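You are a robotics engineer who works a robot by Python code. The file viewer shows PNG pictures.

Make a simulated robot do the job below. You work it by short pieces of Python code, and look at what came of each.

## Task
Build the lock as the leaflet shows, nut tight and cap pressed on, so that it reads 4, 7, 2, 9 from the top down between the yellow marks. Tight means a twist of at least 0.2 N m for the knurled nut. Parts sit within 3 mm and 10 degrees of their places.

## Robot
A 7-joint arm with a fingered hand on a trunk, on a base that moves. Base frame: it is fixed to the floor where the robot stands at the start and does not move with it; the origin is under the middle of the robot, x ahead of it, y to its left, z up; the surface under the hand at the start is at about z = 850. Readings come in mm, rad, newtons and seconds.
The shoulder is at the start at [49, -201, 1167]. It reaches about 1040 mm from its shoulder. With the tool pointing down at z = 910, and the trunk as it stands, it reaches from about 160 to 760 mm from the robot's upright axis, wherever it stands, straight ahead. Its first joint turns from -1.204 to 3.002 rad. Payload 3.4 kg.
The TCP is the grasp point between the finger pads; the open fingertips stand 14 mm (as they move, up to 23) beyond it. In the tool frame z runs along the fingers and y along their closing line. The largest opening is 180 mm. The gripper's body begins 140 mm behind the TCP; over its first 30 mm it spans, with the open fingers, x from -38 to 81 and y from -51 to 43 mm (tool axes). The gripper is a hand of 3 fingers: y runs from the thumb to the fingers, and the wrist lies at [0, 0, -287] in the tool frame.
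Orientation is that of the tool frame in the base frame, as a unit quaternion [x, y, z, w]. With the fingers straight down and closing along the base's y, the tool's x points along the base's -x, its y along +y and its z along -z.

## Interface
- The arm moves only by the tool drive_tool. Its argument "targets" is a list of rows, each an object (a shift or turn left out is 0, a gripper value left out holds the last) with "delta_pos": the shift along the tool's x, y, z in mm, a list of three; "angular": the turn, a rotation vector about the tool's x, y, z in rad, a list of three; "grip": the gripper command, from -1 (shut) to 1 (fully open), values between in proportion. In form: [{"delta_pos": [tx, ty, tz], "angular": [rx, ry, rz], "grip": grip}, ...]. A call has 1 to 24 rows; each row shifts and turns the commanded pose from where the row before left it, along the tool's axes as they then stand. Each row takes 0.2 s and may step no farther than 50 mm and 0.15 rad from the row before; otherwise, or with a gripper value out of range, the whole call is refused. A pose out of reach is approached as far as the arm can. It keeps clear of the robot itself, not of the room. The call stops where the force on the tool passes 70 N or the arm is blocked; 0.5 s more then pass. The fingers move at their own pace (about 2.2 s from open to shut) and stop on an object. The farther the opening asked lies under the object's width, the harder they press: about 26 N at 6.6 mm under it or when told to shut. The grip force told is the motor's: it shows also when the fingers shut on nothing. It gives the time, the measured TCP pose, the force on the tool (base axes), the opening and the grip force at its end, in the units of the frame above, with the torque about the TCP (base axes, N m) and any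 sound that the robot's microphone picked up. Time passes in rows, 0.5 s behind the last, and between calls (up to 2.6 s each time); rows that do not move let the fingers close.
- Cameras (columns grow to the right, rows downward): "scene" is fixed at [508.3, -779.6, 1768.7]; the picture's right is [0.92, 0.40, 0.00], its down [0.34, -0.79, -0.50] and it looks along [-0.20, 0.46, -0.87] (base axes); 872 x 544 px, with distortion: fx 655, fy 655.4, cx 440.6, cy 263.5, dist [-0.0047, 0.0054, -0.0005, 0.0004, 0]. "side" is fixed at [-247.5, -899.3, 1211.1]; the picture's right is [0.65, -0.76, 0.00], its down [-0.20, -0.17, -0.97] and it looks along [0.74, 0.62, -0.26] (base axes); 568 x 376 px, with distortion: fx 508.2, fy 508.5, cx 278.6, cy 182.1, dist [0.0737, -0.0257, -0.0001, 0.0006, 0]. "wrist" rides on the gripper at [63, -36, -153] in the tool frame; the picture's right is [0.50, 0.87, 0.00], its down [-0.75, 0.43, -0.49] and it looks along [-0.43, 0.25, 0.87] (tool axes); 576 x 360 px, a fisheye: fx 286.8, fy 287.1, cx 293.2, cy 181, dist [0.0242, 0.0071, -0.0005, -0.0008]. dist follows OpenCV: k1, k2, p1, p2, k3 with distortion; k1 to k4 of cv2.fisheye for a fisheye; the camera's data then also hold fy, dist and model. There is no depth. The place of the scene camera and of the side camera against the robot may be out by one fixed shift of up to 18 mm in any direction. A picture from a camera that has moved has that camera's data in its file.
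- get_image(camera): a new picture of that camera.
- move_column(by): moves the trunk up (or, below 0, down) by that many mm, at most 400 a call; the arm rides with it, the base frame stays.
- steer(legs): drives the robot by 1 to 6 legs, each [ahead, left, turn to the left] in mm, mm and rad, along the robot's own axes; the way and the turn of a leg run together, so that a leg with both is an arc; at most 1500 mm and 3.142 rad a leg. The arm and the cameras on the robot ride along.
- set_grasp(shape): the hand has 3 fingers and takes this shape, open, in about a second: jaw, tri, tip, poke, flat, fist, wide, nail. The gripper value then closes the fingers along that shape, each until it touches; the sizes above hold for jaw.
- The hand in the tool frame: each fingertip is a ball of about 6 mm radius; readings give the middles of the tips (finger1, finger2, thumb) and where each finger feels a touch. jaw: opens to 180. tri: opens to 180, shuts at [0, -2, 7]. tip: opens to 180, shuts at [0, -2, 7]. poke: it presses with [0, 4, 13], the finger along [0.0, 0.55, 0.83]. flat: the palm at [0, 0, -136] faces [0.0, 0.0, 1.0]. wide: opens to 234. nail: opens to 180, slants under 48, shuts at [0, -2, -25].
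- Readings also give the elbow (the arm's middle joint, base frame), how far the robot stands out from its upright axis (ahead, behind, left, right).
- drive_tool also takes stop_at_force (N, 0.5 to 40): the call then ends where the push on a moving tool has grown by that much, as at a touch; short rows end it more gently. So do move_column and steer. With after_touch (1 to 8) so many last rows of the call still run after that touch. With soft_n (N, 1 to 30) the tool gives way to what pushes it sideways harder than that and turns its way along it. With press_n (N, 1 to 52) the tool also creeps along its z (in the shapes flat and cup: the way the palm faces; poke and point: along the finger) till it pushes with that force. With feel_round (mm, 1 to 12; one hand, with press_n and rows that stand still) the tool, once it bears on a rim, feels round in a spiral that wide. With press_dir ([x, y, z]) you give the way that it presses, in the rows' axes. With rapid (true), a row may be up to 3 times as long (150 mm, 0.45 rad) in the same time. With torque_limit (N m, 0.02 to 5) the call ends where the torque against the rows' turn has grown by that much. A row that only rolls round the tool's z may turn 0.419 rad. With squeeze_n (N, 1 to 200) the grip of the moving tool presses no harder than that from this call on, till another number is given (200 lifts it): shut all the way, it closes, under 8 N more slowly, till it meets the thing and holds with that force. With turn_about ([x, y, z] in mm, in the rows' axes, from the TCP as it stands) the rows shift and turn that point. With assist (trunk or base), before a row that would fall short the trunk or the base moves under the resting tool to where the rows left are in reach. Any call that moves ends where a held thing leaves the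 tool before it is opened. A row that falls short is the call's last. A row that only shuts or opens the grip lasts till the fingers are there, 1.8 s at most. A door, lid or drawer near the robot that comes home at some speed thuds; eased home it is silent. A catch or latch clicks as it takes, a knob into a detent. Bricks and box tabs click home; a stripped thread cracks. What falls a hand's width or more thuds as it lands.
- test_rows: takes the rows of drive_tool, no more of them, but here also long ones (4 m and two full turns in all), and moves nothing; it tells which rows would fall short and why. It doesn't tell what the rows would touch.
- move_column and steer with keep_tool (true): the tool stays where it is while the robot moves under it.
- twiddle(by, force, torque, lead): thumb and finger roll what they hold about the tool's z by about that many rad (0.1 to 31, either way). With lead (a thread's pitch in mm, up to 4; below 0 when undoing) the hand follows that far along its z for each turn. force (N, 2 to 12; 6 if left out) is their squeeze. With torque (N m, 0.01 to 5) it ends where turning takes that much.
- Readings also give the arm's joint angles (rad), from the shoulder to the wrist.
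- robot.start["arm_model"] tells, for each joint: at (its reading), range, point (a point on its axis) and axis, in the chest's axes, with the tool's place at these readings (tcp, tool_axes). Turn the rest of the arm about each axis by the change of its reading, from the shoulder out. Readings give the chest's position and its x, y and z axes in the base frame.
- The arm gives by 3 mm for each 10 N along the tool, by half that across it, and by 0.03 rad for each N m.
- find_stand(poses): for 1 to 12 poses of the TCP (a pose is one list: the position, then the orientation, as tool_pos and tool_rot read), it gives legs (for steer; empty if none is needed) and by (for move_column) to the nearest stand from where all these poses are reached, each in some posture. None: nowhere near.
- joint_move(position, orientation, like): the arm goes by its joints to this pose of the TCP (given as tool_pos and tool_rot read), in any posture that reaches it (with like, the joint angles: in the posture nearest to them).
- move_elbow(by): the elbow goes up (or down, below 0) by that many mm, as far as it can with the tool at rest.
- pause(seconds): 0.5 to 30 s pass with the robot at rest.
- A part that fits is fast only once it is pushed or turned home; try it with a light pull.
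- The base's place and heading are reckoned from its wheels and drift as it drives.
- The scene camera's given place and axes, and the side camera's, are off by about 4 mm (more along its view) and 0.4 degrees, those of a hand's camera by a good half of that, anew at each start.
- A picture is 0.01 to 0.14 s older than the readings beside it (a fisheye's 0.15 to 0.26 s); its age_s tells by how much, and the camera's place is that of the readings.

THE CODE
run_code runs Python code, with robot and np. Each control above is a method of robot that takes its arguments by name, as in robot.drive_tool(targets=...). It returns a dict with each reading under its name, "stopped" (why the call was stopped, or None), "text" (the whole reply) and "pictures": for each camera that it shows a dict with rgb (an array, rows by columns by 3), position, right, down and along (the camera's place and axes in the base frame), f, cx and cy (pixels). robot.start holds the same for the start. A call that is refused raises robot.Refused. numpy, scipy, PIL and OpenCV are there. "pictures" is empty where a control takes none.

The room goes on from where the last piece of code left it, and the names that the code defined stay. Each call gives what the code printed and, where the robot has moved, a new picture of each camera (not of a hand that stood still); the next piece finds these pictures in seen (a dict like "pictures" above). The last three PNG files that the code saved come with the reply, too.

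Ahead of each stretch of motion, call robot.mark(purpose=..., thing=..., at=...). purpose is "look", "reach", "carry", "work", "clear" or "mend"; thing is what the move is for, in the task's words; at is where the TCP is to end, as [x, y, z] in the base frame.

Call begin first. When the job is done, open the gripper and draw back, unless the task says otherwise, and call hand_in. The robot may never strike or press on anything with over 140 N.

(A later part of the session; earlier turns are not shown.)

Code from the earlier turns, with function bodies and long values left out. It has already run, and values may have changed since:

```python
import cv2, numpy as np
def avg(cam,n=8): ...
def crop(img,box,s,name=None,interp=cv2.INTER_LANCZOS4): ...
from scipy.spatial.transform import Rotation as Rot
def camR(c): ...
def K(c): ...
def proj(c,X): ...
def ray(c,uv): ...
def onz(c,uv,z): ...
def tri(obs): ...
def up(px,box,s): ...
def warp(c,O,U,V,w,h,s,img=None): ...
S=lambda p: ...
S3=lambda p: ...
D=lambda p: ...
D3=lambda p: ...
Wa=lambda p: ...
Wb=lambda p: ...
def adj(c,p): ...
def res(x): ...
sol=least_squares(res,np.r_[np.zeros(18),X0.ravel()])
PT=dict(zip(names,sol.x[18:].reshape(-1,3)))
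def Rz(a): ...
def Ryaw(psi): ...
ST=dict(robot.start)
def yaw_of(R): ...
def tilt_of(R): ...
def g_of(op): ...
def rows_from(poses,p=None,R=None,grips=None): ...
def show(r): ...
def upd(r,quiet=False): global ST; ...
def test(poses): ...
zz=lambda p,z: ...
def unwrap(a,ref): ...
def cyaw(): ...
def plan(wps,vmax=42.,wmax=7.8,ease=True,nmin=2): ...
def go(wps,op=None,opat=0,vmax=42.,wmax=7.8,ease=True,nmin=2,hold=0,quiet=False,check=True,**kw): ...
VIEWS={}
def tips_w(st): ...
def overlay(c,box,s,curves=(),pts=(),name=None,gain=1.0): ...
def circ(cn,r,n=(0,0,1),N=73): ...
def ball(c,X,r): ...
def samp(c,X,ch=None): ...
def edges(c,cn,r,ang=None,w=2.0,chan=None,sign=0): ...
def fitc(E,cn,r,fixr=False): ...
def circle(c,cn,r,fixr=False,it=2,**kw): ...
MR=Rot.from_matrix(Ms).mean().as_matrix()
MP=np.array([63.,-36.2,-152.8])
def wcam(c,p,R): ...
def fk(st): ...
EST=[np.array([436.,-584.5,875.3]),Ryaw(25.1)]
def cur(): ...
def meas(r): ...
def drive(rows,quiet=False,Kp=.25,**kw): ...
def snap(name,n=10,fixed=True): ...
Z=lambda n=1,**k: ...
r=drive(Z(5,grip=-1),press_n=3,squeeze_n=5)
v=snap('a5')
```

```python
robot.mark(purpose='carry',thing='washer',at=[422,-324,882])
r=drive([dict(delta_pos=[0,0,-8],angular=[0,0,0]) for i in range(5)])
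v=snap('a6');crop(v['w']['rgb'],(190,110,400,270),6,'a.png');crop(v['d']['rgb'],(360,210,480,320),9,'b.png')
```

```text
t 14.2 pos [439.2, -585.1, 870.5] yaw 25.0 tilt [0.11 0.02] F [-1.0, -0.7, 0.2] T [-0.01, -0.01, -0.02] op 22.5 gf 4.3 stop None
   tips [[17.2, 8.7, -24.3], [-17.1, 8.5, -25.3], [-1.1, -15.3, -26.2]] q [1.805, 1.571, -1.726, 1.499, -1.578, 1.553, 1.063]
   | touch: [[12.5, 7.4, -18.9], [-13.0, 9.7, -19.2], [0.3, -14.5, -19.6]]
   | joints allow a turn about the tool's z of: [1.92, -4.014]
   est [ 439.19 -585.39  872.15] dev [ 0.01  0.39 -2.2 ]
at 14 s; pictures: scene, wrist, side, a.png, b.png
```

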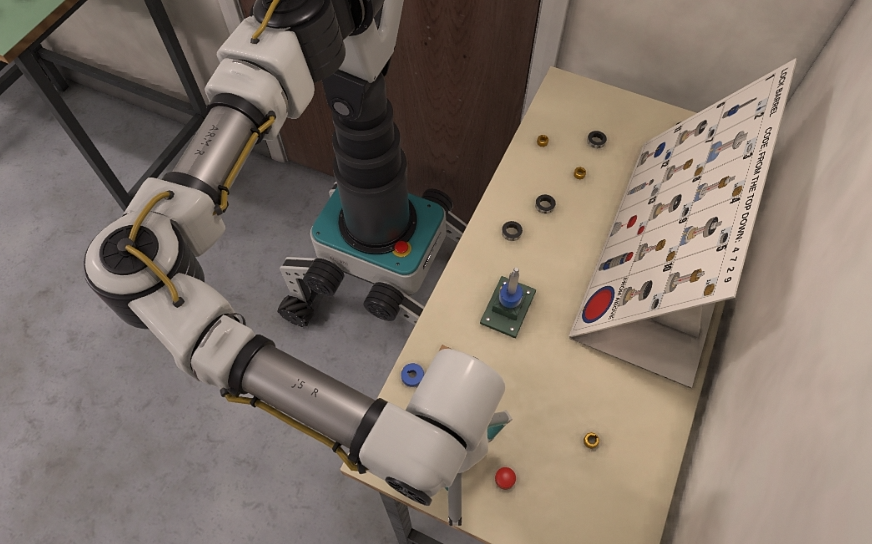

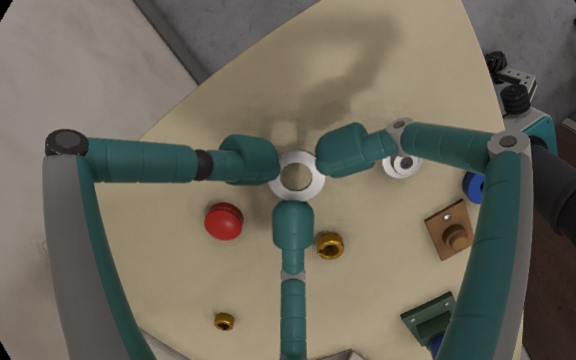

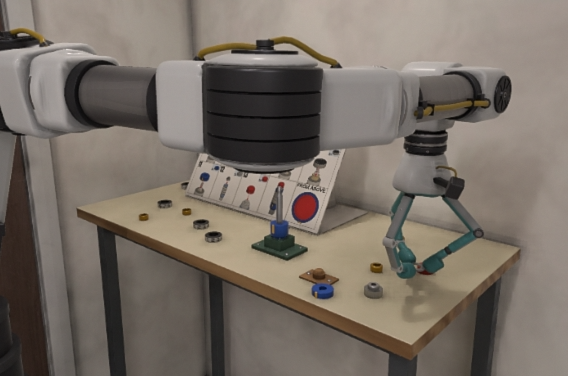

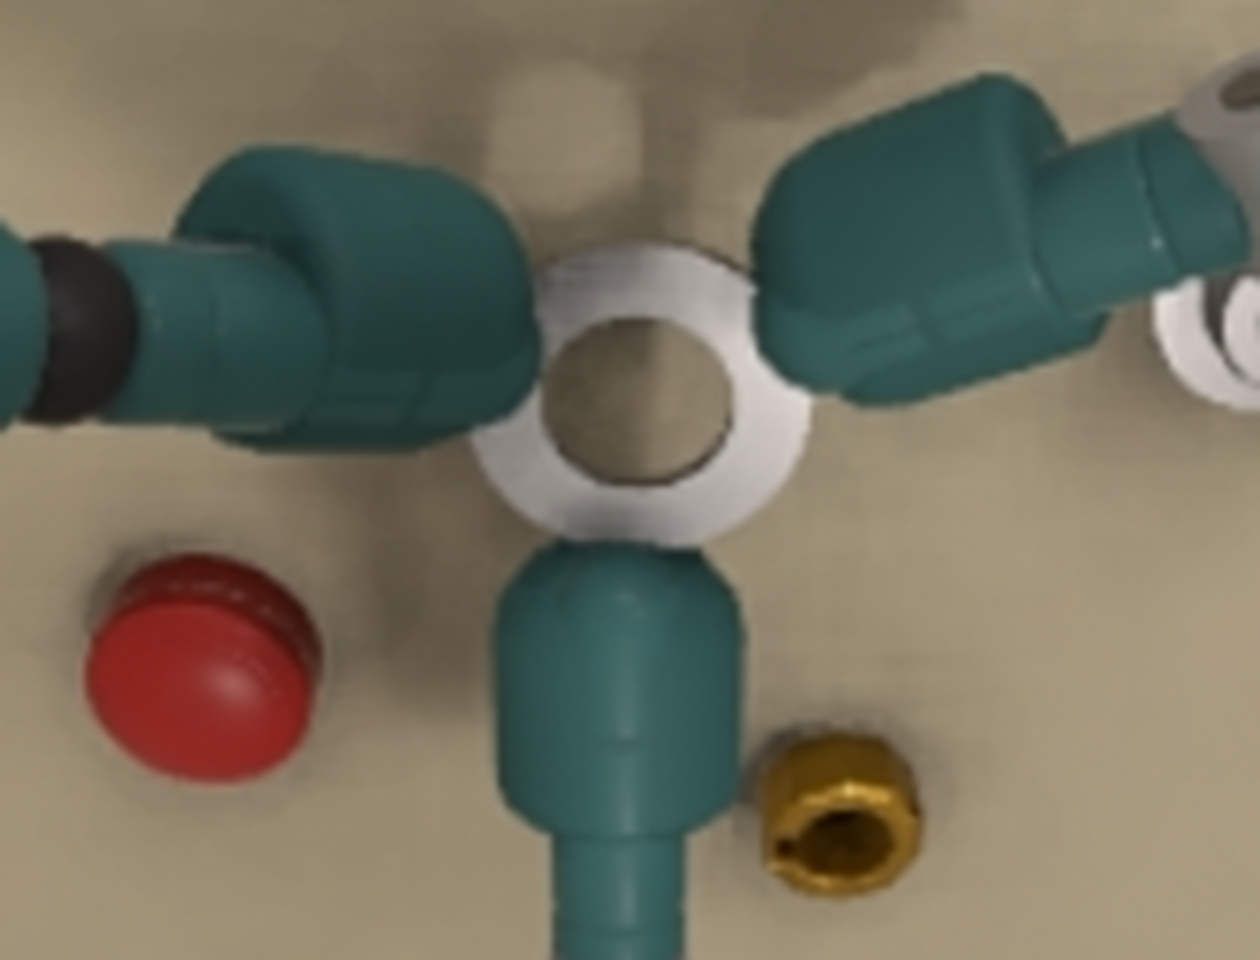

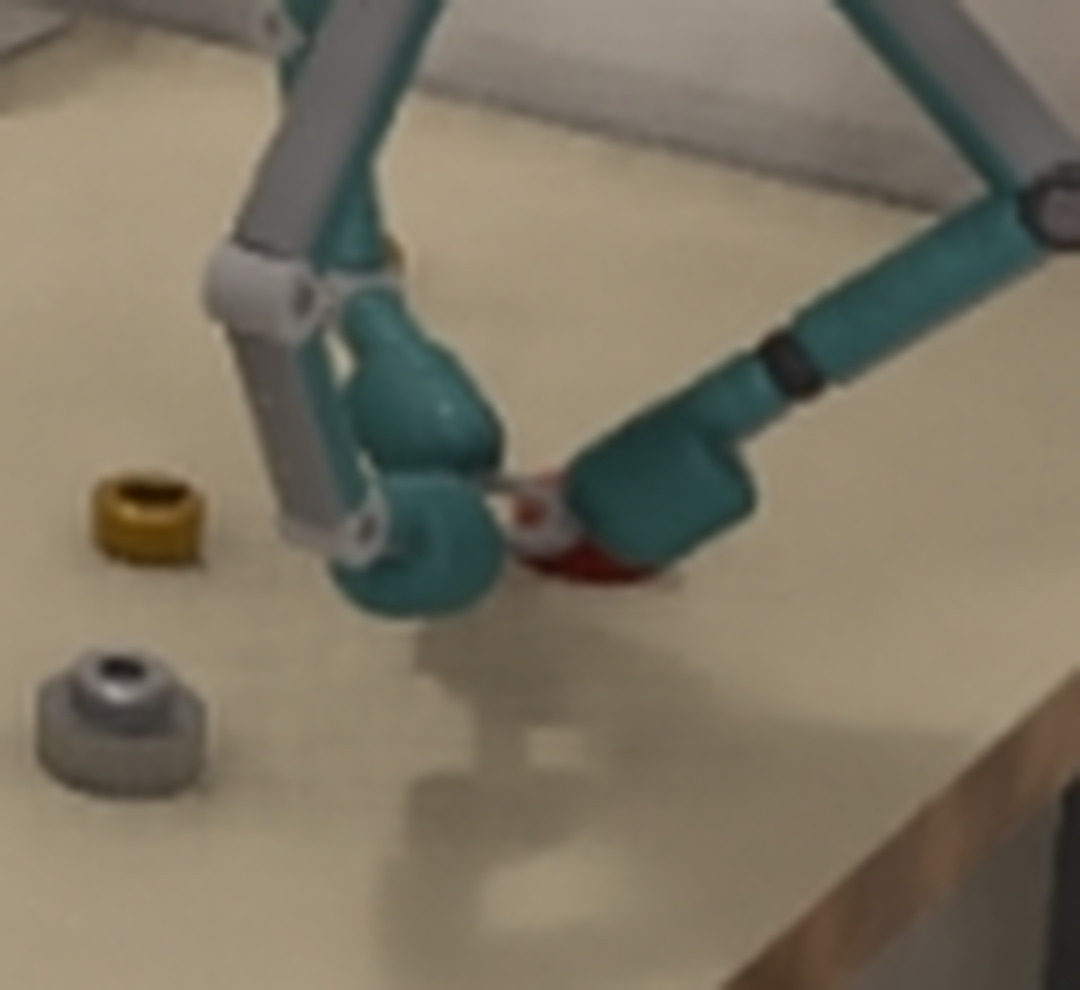

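```python
go([((436,-530,935),19),((427,-400,985),0),((422.5,-325,978),-15)],vmax=36)
v=snap('a7');crop(v['w']['rgb'],(210,70,380,230),8,'a.png');crop(v['d']['rgb'],(230,130,330,270),9,'b.png')
```

```text
t 16.7 pos [423.2, -325.4, 976.4] yaw -15.3 tilt [-0.02 -0.11] F [0.0, 0.8, 0.0] T [0.01, -0.01, -0.04] op 22.4 gf 5.3 stop None
   tips [[17.2, 8.7, -24.3], [-17.1, 8.5, -25.3], [-1.1, -15.3, -26.2]] q [1.897, 1.316, -1.58, 1.988, -1.431, 1.751, 2.52]
   | touch: [[14.0, 8.2, -18.5], [-13.8, 9.0, -19.4], [-0.3, -14.3, -18.4]]
   | joints allow a turn about the tool's z of: [0.524, -5.411]
   est [ 422.68 -325.1   977.6 ] dev [ 0.7 -0.4 -1.6]
at 17 s; pictures: scene, wrist, side, a.png, b.png
```

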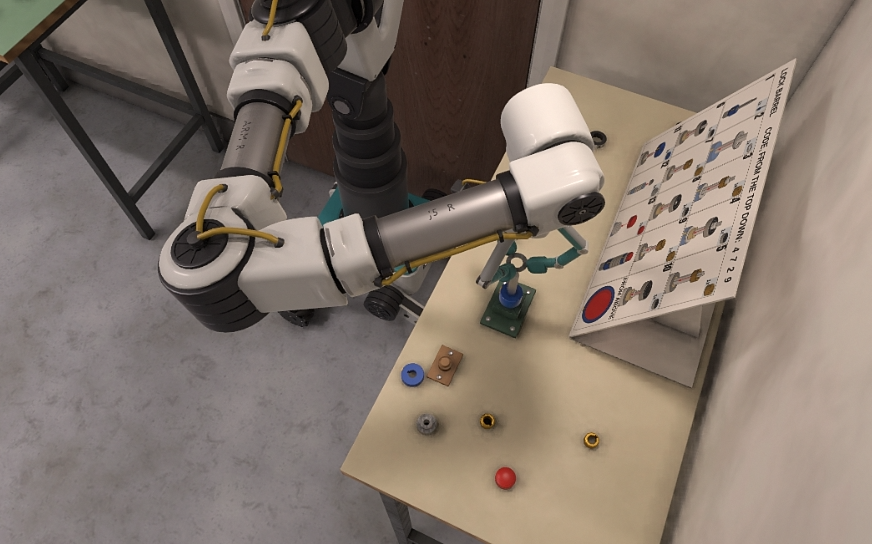

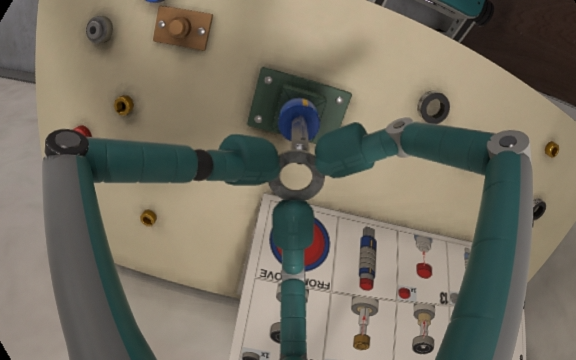

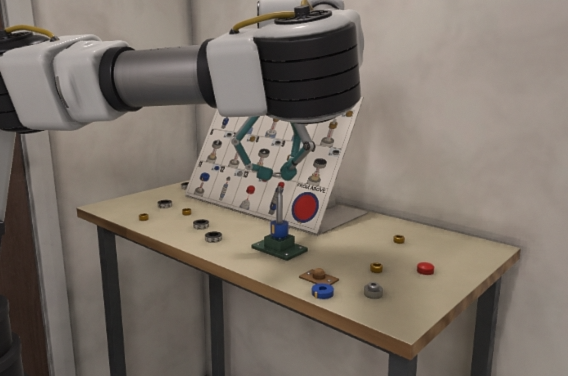

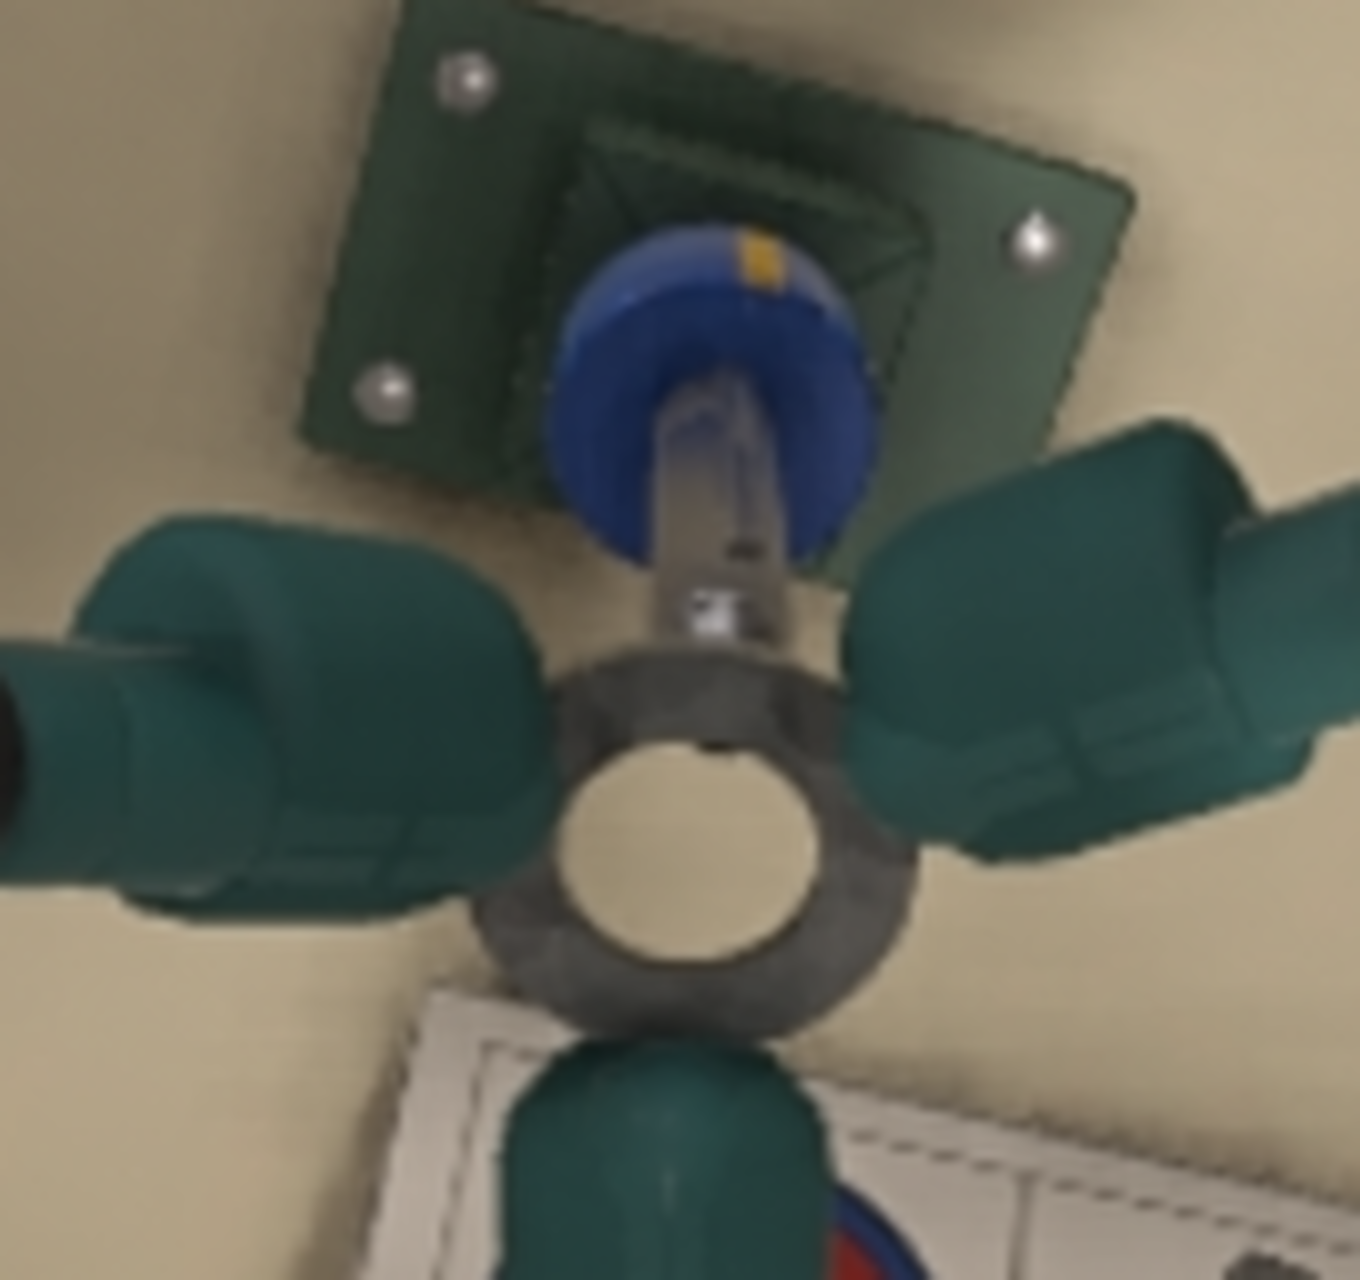

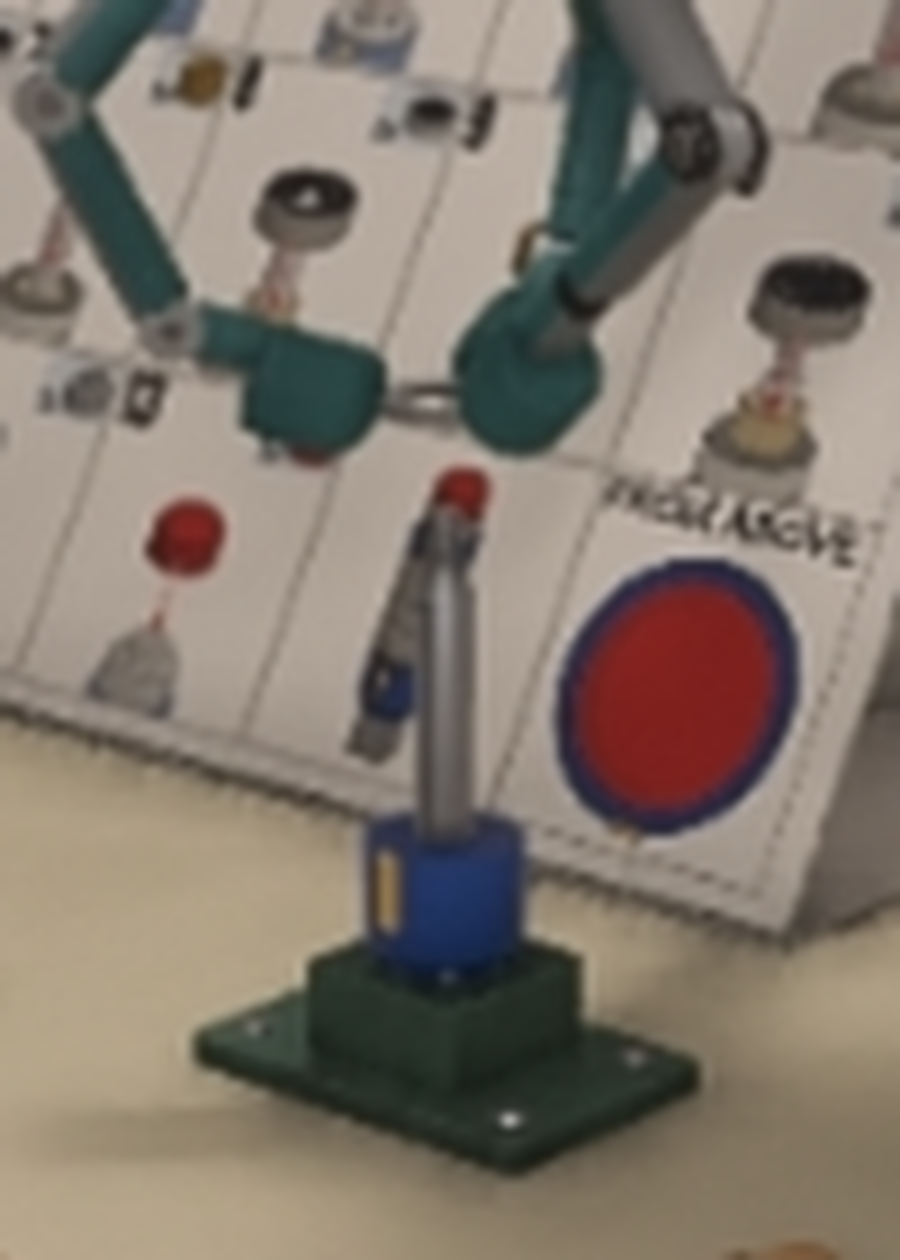

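```python
v=VIEWS['a7'];c=v['w'];p,R=v['est']
BLUE=[-1,0,1.]
def azr(a,b,st=4): return np.arange(a,b,st)
b7=(210,70)
for z in (896,899,902):
    c0=onz(c,up((714,432),b7,8),z)
    ang=np.r_[azr(70,135),azr(255,330)]
    print(z,circle(c,c0,17,ang=ang,chan=[1,0,-1.],sign=1))
for dz in (19.5,):
    c0=onz(c,up((689,850),b7,8),p[2]+dz)
    o=circle(c,c0,8.5,ang=azr(-70,100));print(o,R.T@(o[0]-p))
for k,px in dict(scr1=(466,80),scr2=(386,393),scr4=(1036,242)).items(): print(k,onz(c,up(px,b7,8),858.5),PT[k])
d=v['d']
print('side: blue top', [onz(d,up((444,828),(230,130),9),z) for z in (898,900,902)])
ax=np.array([422.0,-323.5])
cv=[circ(zz(ax,z),r) for z,r in ((900,17),(875,17),(900,6),(955,6),(961,4),(972,4))]
overlay(d,(255,170,305,265),14,cv,name='b.png')
overlay(v['s'],(490,245,540,325),14,cv,name='c.png')
overlay(c,(265,90,335,185),14,cv,name='a.png',gain=1.5);
```

```text
896 (array([ 424.82, -320.03,  896.  ]), np.float64(17.71381156853058), np.float64(0.10118478180157986))
899 (array([ 423.9 , -320.32,  899.  ]), np.float64(17.49483407264037), np.float64(0.10545707880562816))
902 (array([ 422.96, -320.64,  902.  ]), np.float64(17.260674930106223), np.float64(0.10997577240600087))
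(array([ 421.88, -324.07,  997.1 ]), np.float64(8.57086081227397), np.float64(0.056059143696368)) [  1.03   0.78 -19.5 ]
scr1 [ 401.49 -355.68  858.5 ] [ 400.77 -357.18  861.09]
scr2 [ 441.88 -356.4   858.5 ] [ 440.78 -357.47  860.5 ]
scr4 [ 402.72 -284.81  858.5 ] [ 402.04 -287.38  861.44]
side: blue top [array([ 442.89, -304.36,  898.  ]), array([ 438.56, -308.05,  900.  ]), array([ 434.22, -311.74,  902.  ])]
at 17 s; pictures: b.png, c.png, a.png
```

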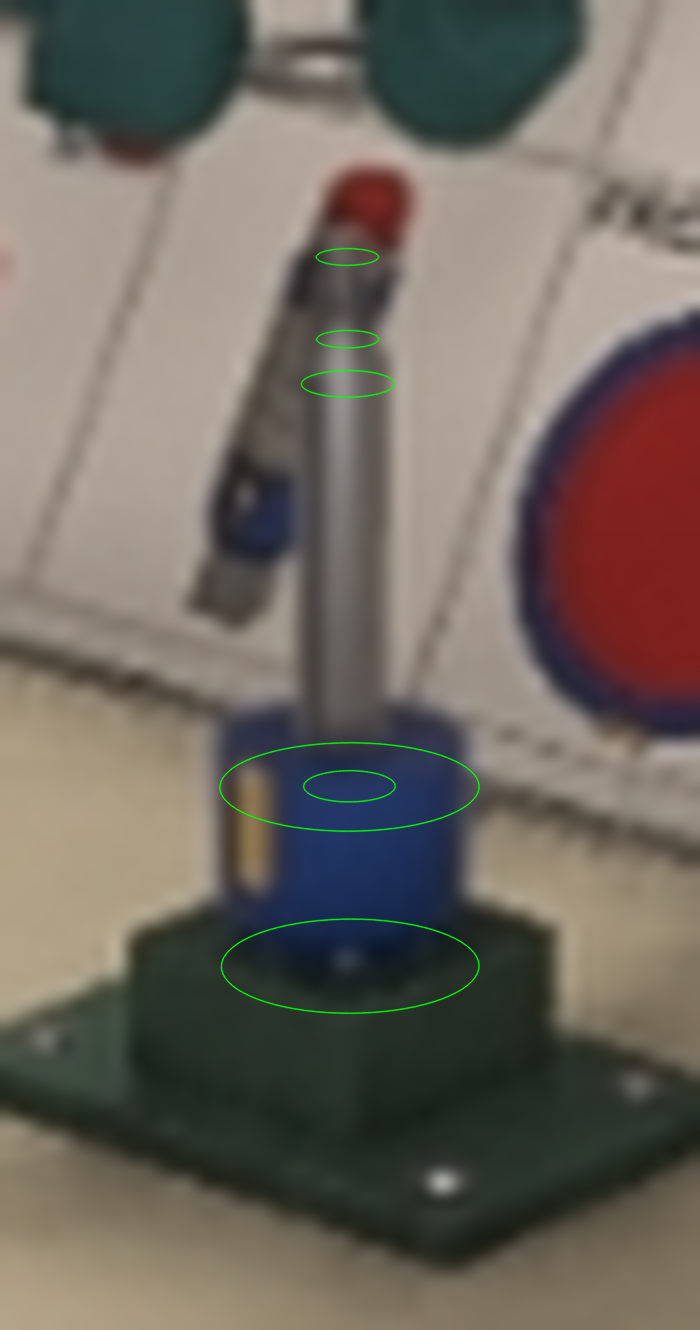

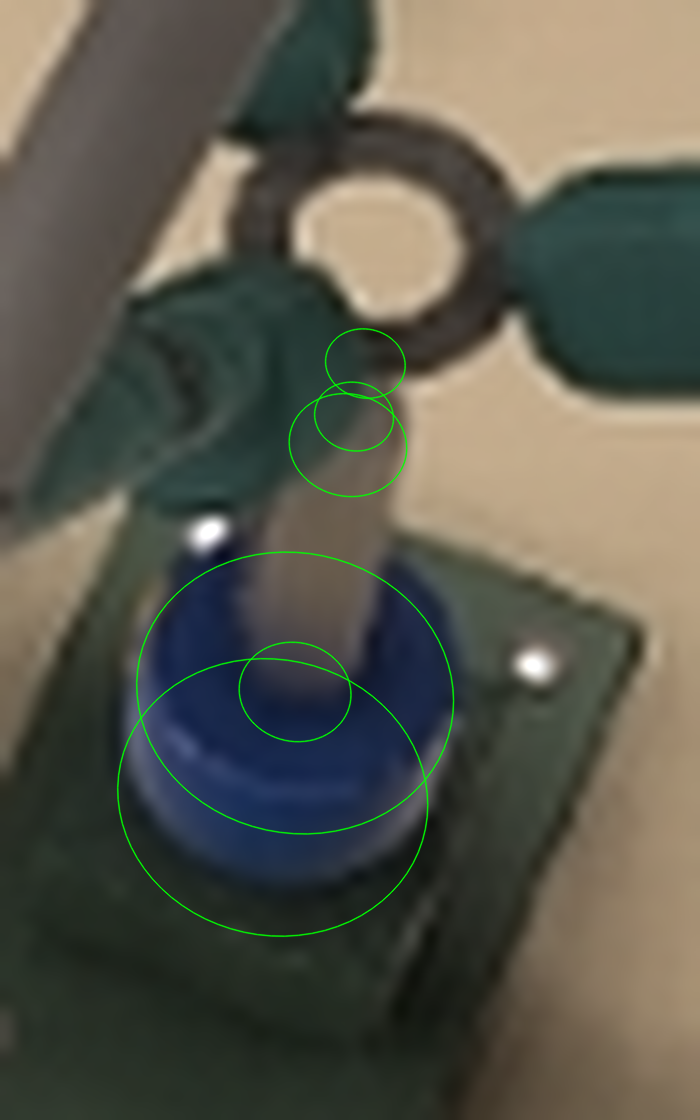

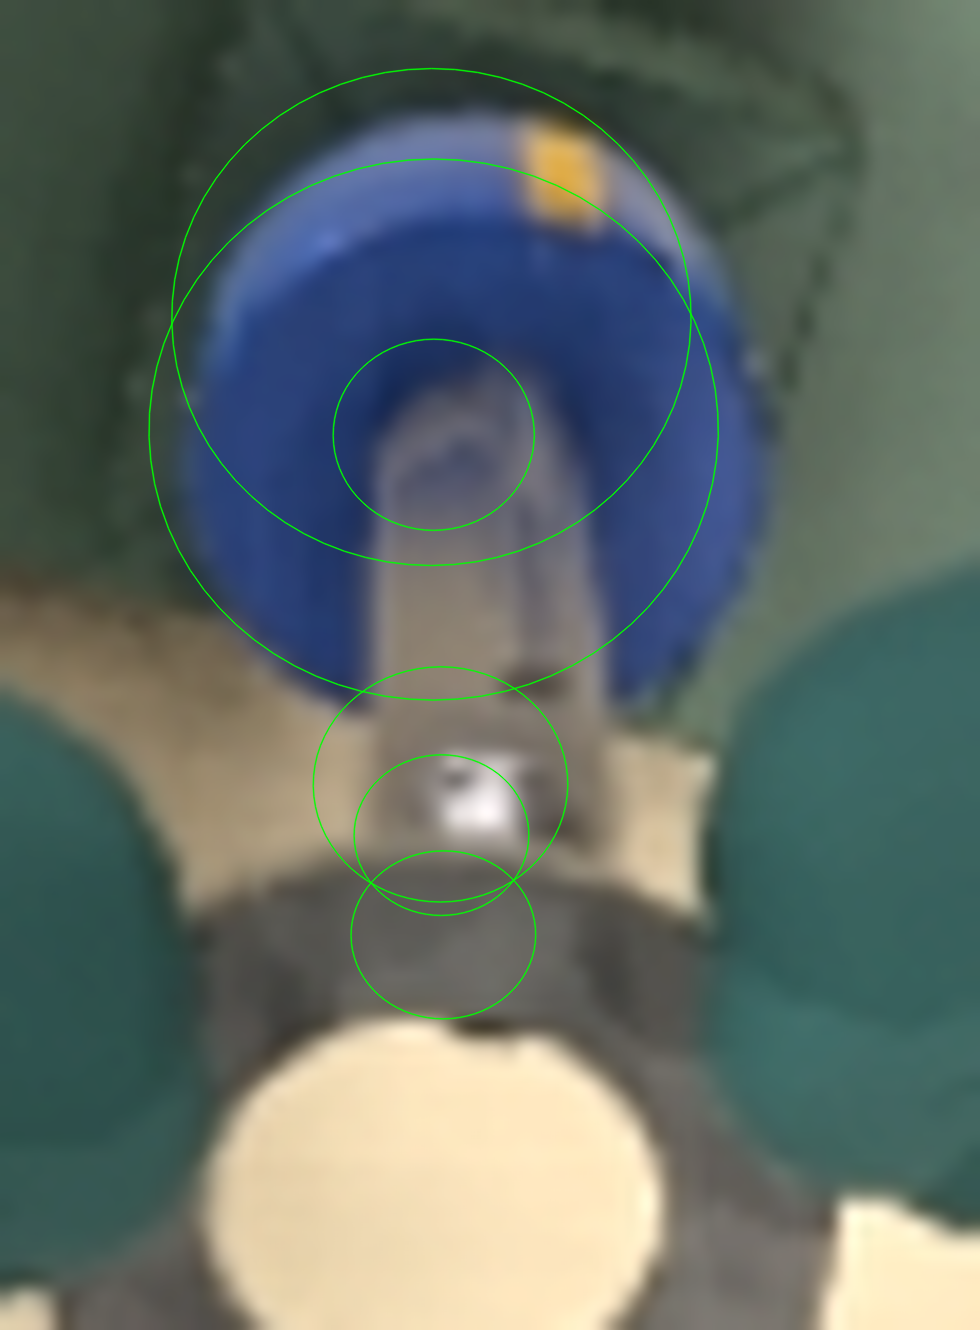

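```python
tg=np.array([422.68-0.5,-325.1+3.1])
go([(zz(tg,966),-15),(zz(tg,948),-15)],vmax=9,stop_at_force=3)
v=snap('a8');crop(v['w']['rgb'],(240,100,350,220),11,'a.png');crop(v['d']['rgb'],(230,150,330,270),9,'b.png')
```

```text
t 18.5 pos [422.8, -320.6, 947.4] yaw -15.2 tilt [-0.11  0.02] F [0.6, 0.3, -0.1] T [-0.01, 0.02, 0.03] op 22.9 gf 4.9 stop None
   tips [[16.8, 10.2, -24.9], [-17.1, 8.5, -25.3], [-0.2, -14.2, -26.1]] q [1.841, 1.323, -1.599, 2.009, -1.471, 1.689, 2.525]
   | touch: [[11.9, 8.9, -19.0], [-13.6, 8.8, -20.0], [-1.1, -13.1, -19.7]]
   | joints allow a turn about the tool's z of: [0.349, -5.411]
   est [ 422.34 -321.65  947.85] dev [ 0.62  1.4  -0.6 ]
at 19 s; pictures: scene, wrist, side, a.png, b.png
```

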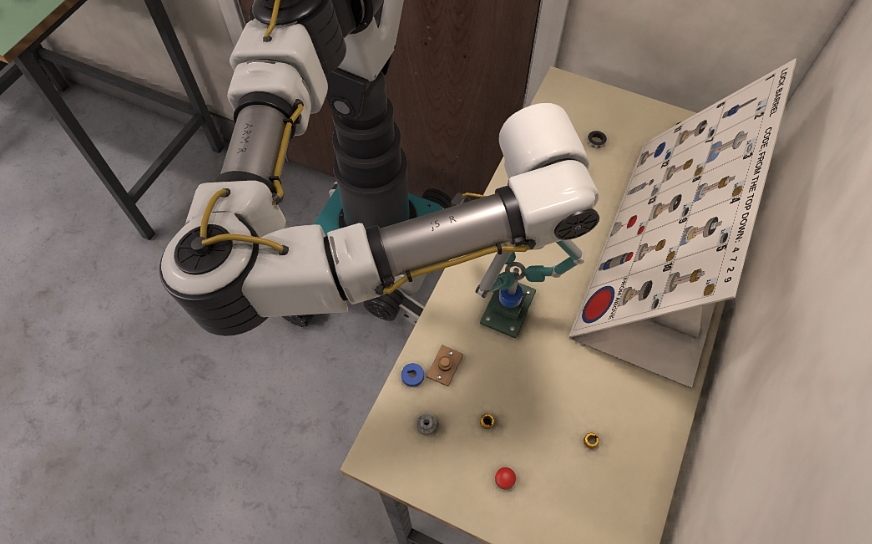

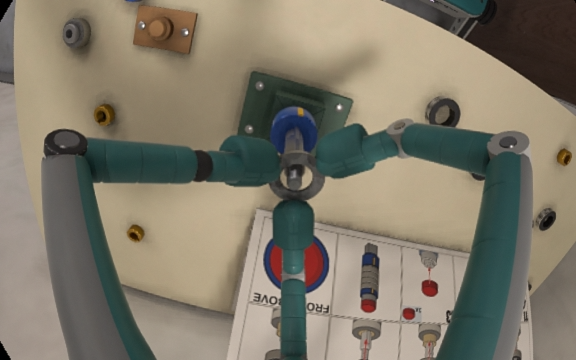

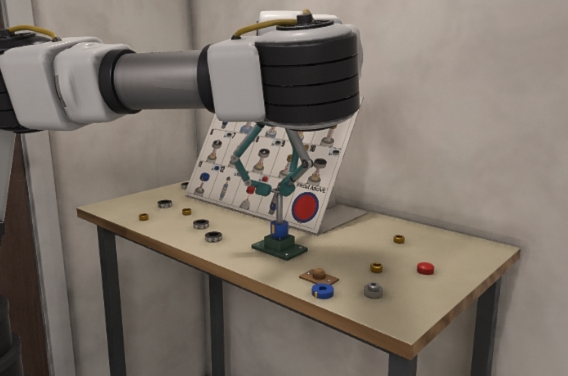

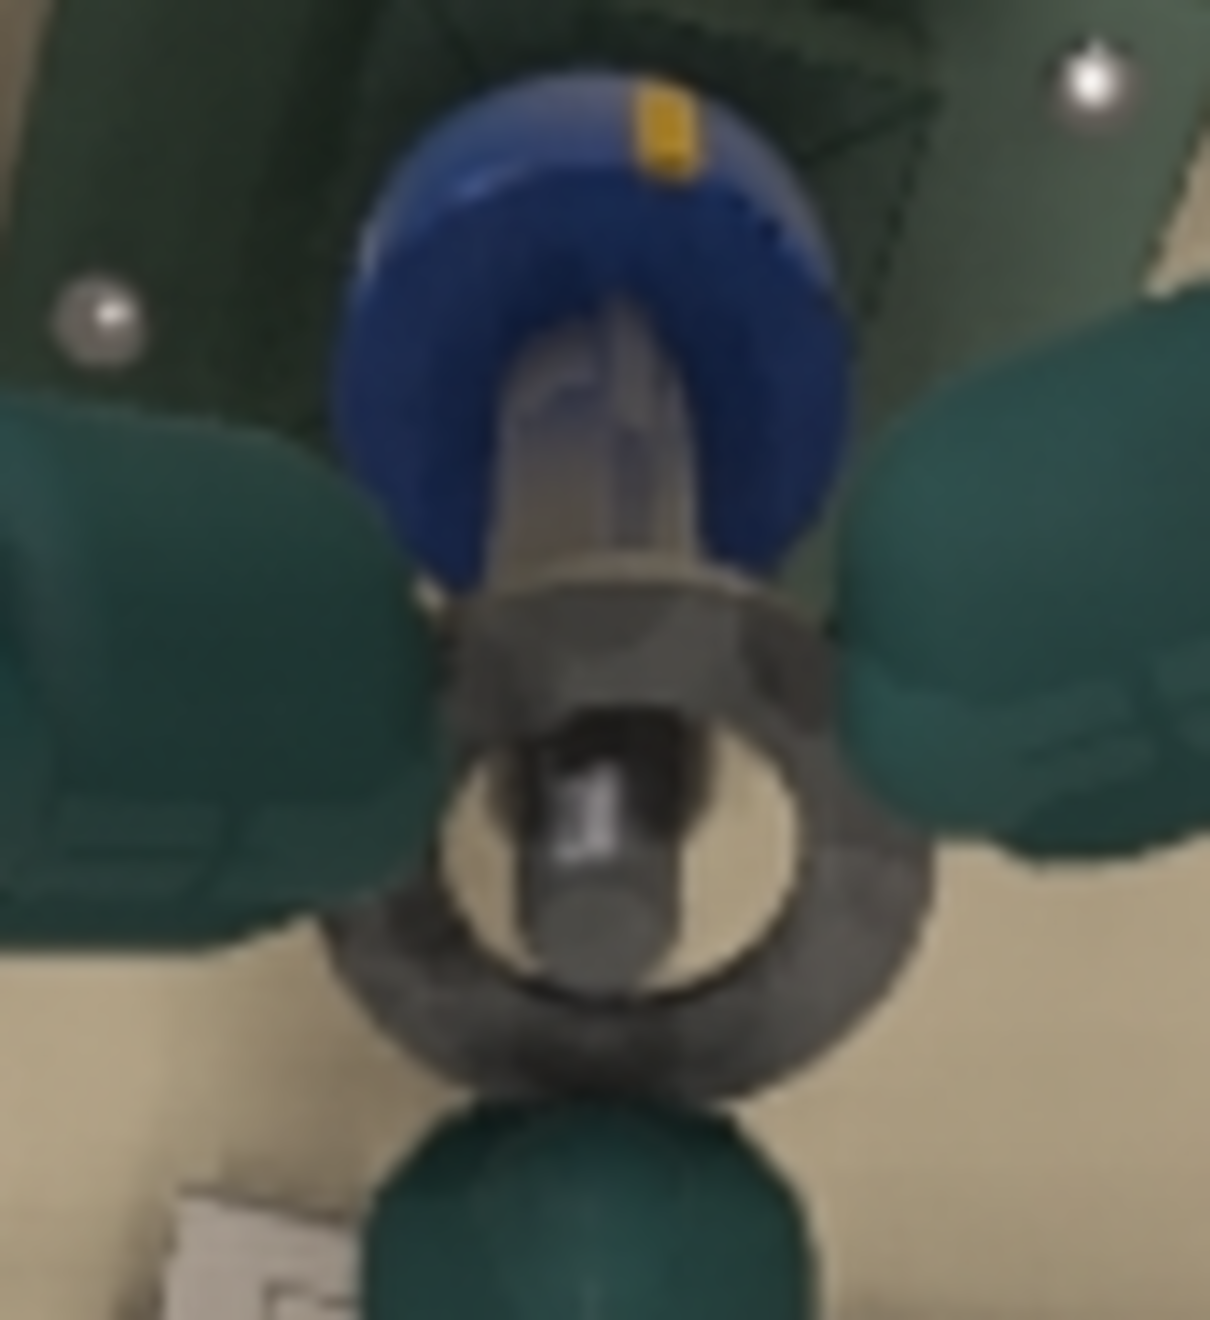

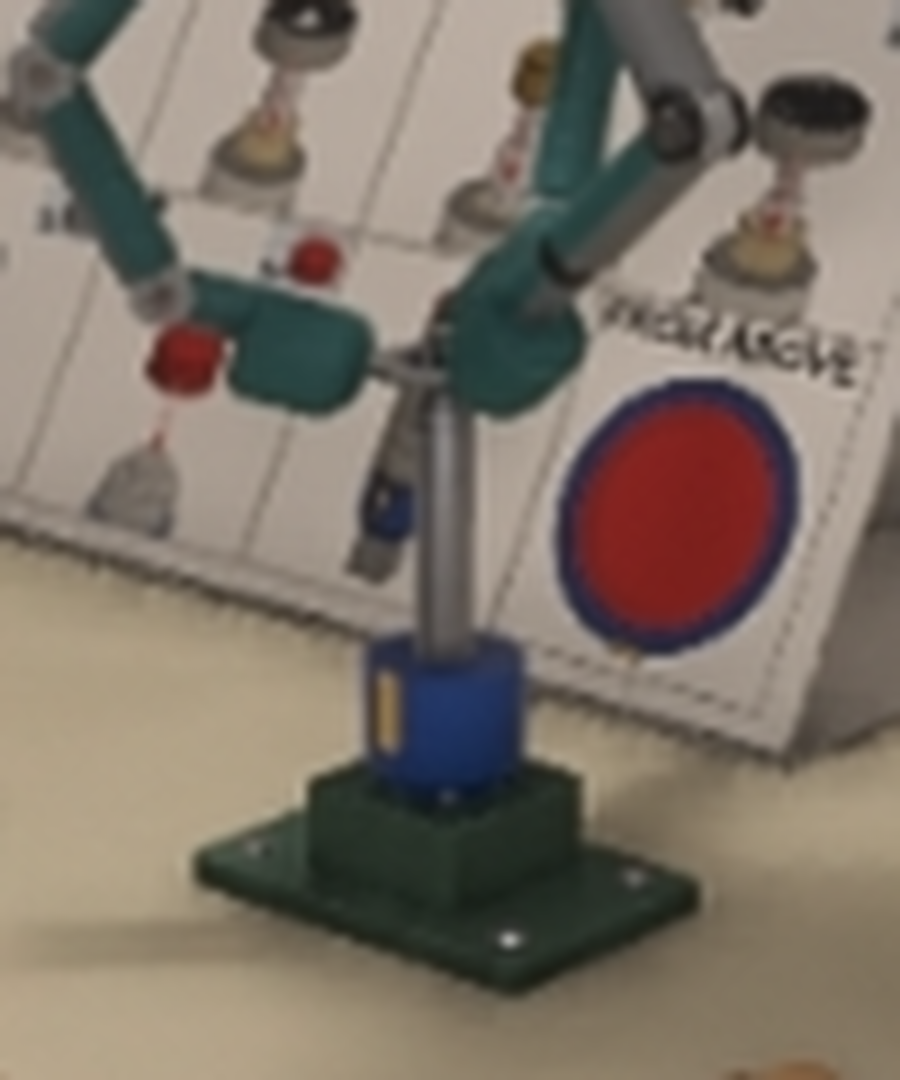

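```python
v=VIEWS['a8'];c=v['w'];p,R=v['est'];b8=(240,100)
for z in (903,905,907):
    c0=onz(c,up((593,410),b8,11),z)
    print(z,circle(c,c0,17,ang=np.r_[azr(80,135),azr(260,310)],chan=[1,0,-1.],sign=1))
o=circle(c,onz(c,up((622,845),b8,11),p[2]+19.5),8.5,ang=np.r_[azr(-90,-40),azr(50,150)]);print(o,R.T@(o[0]-p))
for z in (972,974,976): print(z,onz(c,up((601,935),b8,11),z))
ax=np.array([422.0,-321.7])
cv=[circ(zz(ax,z),r) for z,r in ((905,17),(883,17),(905,5.5),(958,5.5),(963,3.8),(975,3.8))]
overlay(c,(265,100,335,205),13,cv,name='a.png',gain=1.5);
```

```text
903 (array([ 422.91, -321.5 ,  903.  ]), np.float64(17.320205980655178), np.float64(0.10614884655608137))
905 (array([ 422.19, -321.69,  905.  ]), np.float64(17.15624187266647), np.float64(0.08614649115396134))
907 (array([ 421.47, -321.89,  907.  ]), np.float64(16.975172015688877), np.float64(0.08685998950049267))
(array([ 421.92, -320.41,  967.35]), np.float64(8.486075928075381), np.float64(0.08789600124438834)) [  0.73   1.08 -19.5 ]
972 [ 424.37 -320.64  972.  ]
974 [ 423.25 -320.94  974.  ]
976 [ 422.12 -321.25  976.  ]
at 19 s; pictures: a.png
```

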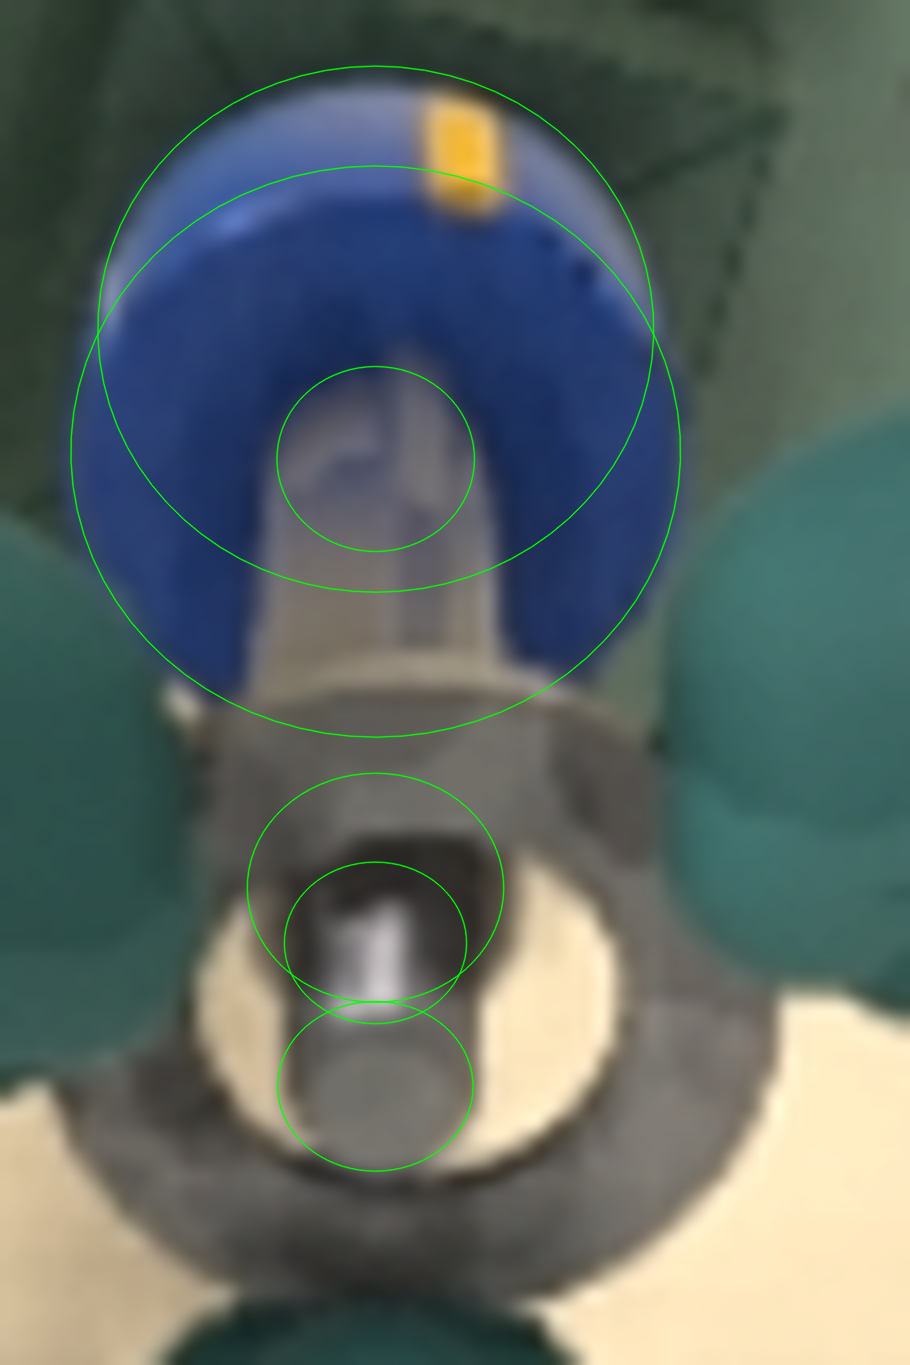

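```python
tg=cur()[0][:2]+[-0.9,-1.1]
go([(zz(tg,943),-15),(zz(tg,887),-15)],vmax=5,stop_at_force=2.5)
v=snap('a9');crop(v['w']['rgb'],(240,120,350,240),11,'a.png');crop(v['d']['rgb'],(230,170,330,270),10,'b.png')
```

```text
t 22.1 pos [421.8, -323.6, 885.6] yaw -15.2 tilt [-0.11  0.02] F [-0.3, 0.6, 1.2] T [-0.03, 0.02, 0.0] op 22.4 gf 5.0 stop None
   tips [[17.1, 9.4, -25.1], [-17.1, 8.5, -25.3], [0.4, -15.1, -25.5]] q [1.733, 1.342, -1.639, 2.026, -1.559, 1.569, 2.52]
   | touch: [[13.0, 8.0, -18.3], [-13.5, 9.8, -18.6], [-0.7, -13.7, -19.2]]
   | joints allow a turn about the tool's z of: [0.349, -5.411]
   est [ 421.53 -322.96  886.65] dev [ 0.36 -0.85 -1.4 ]
at 22 s; pictures: scene, wrist, side, a.png, b.png
```

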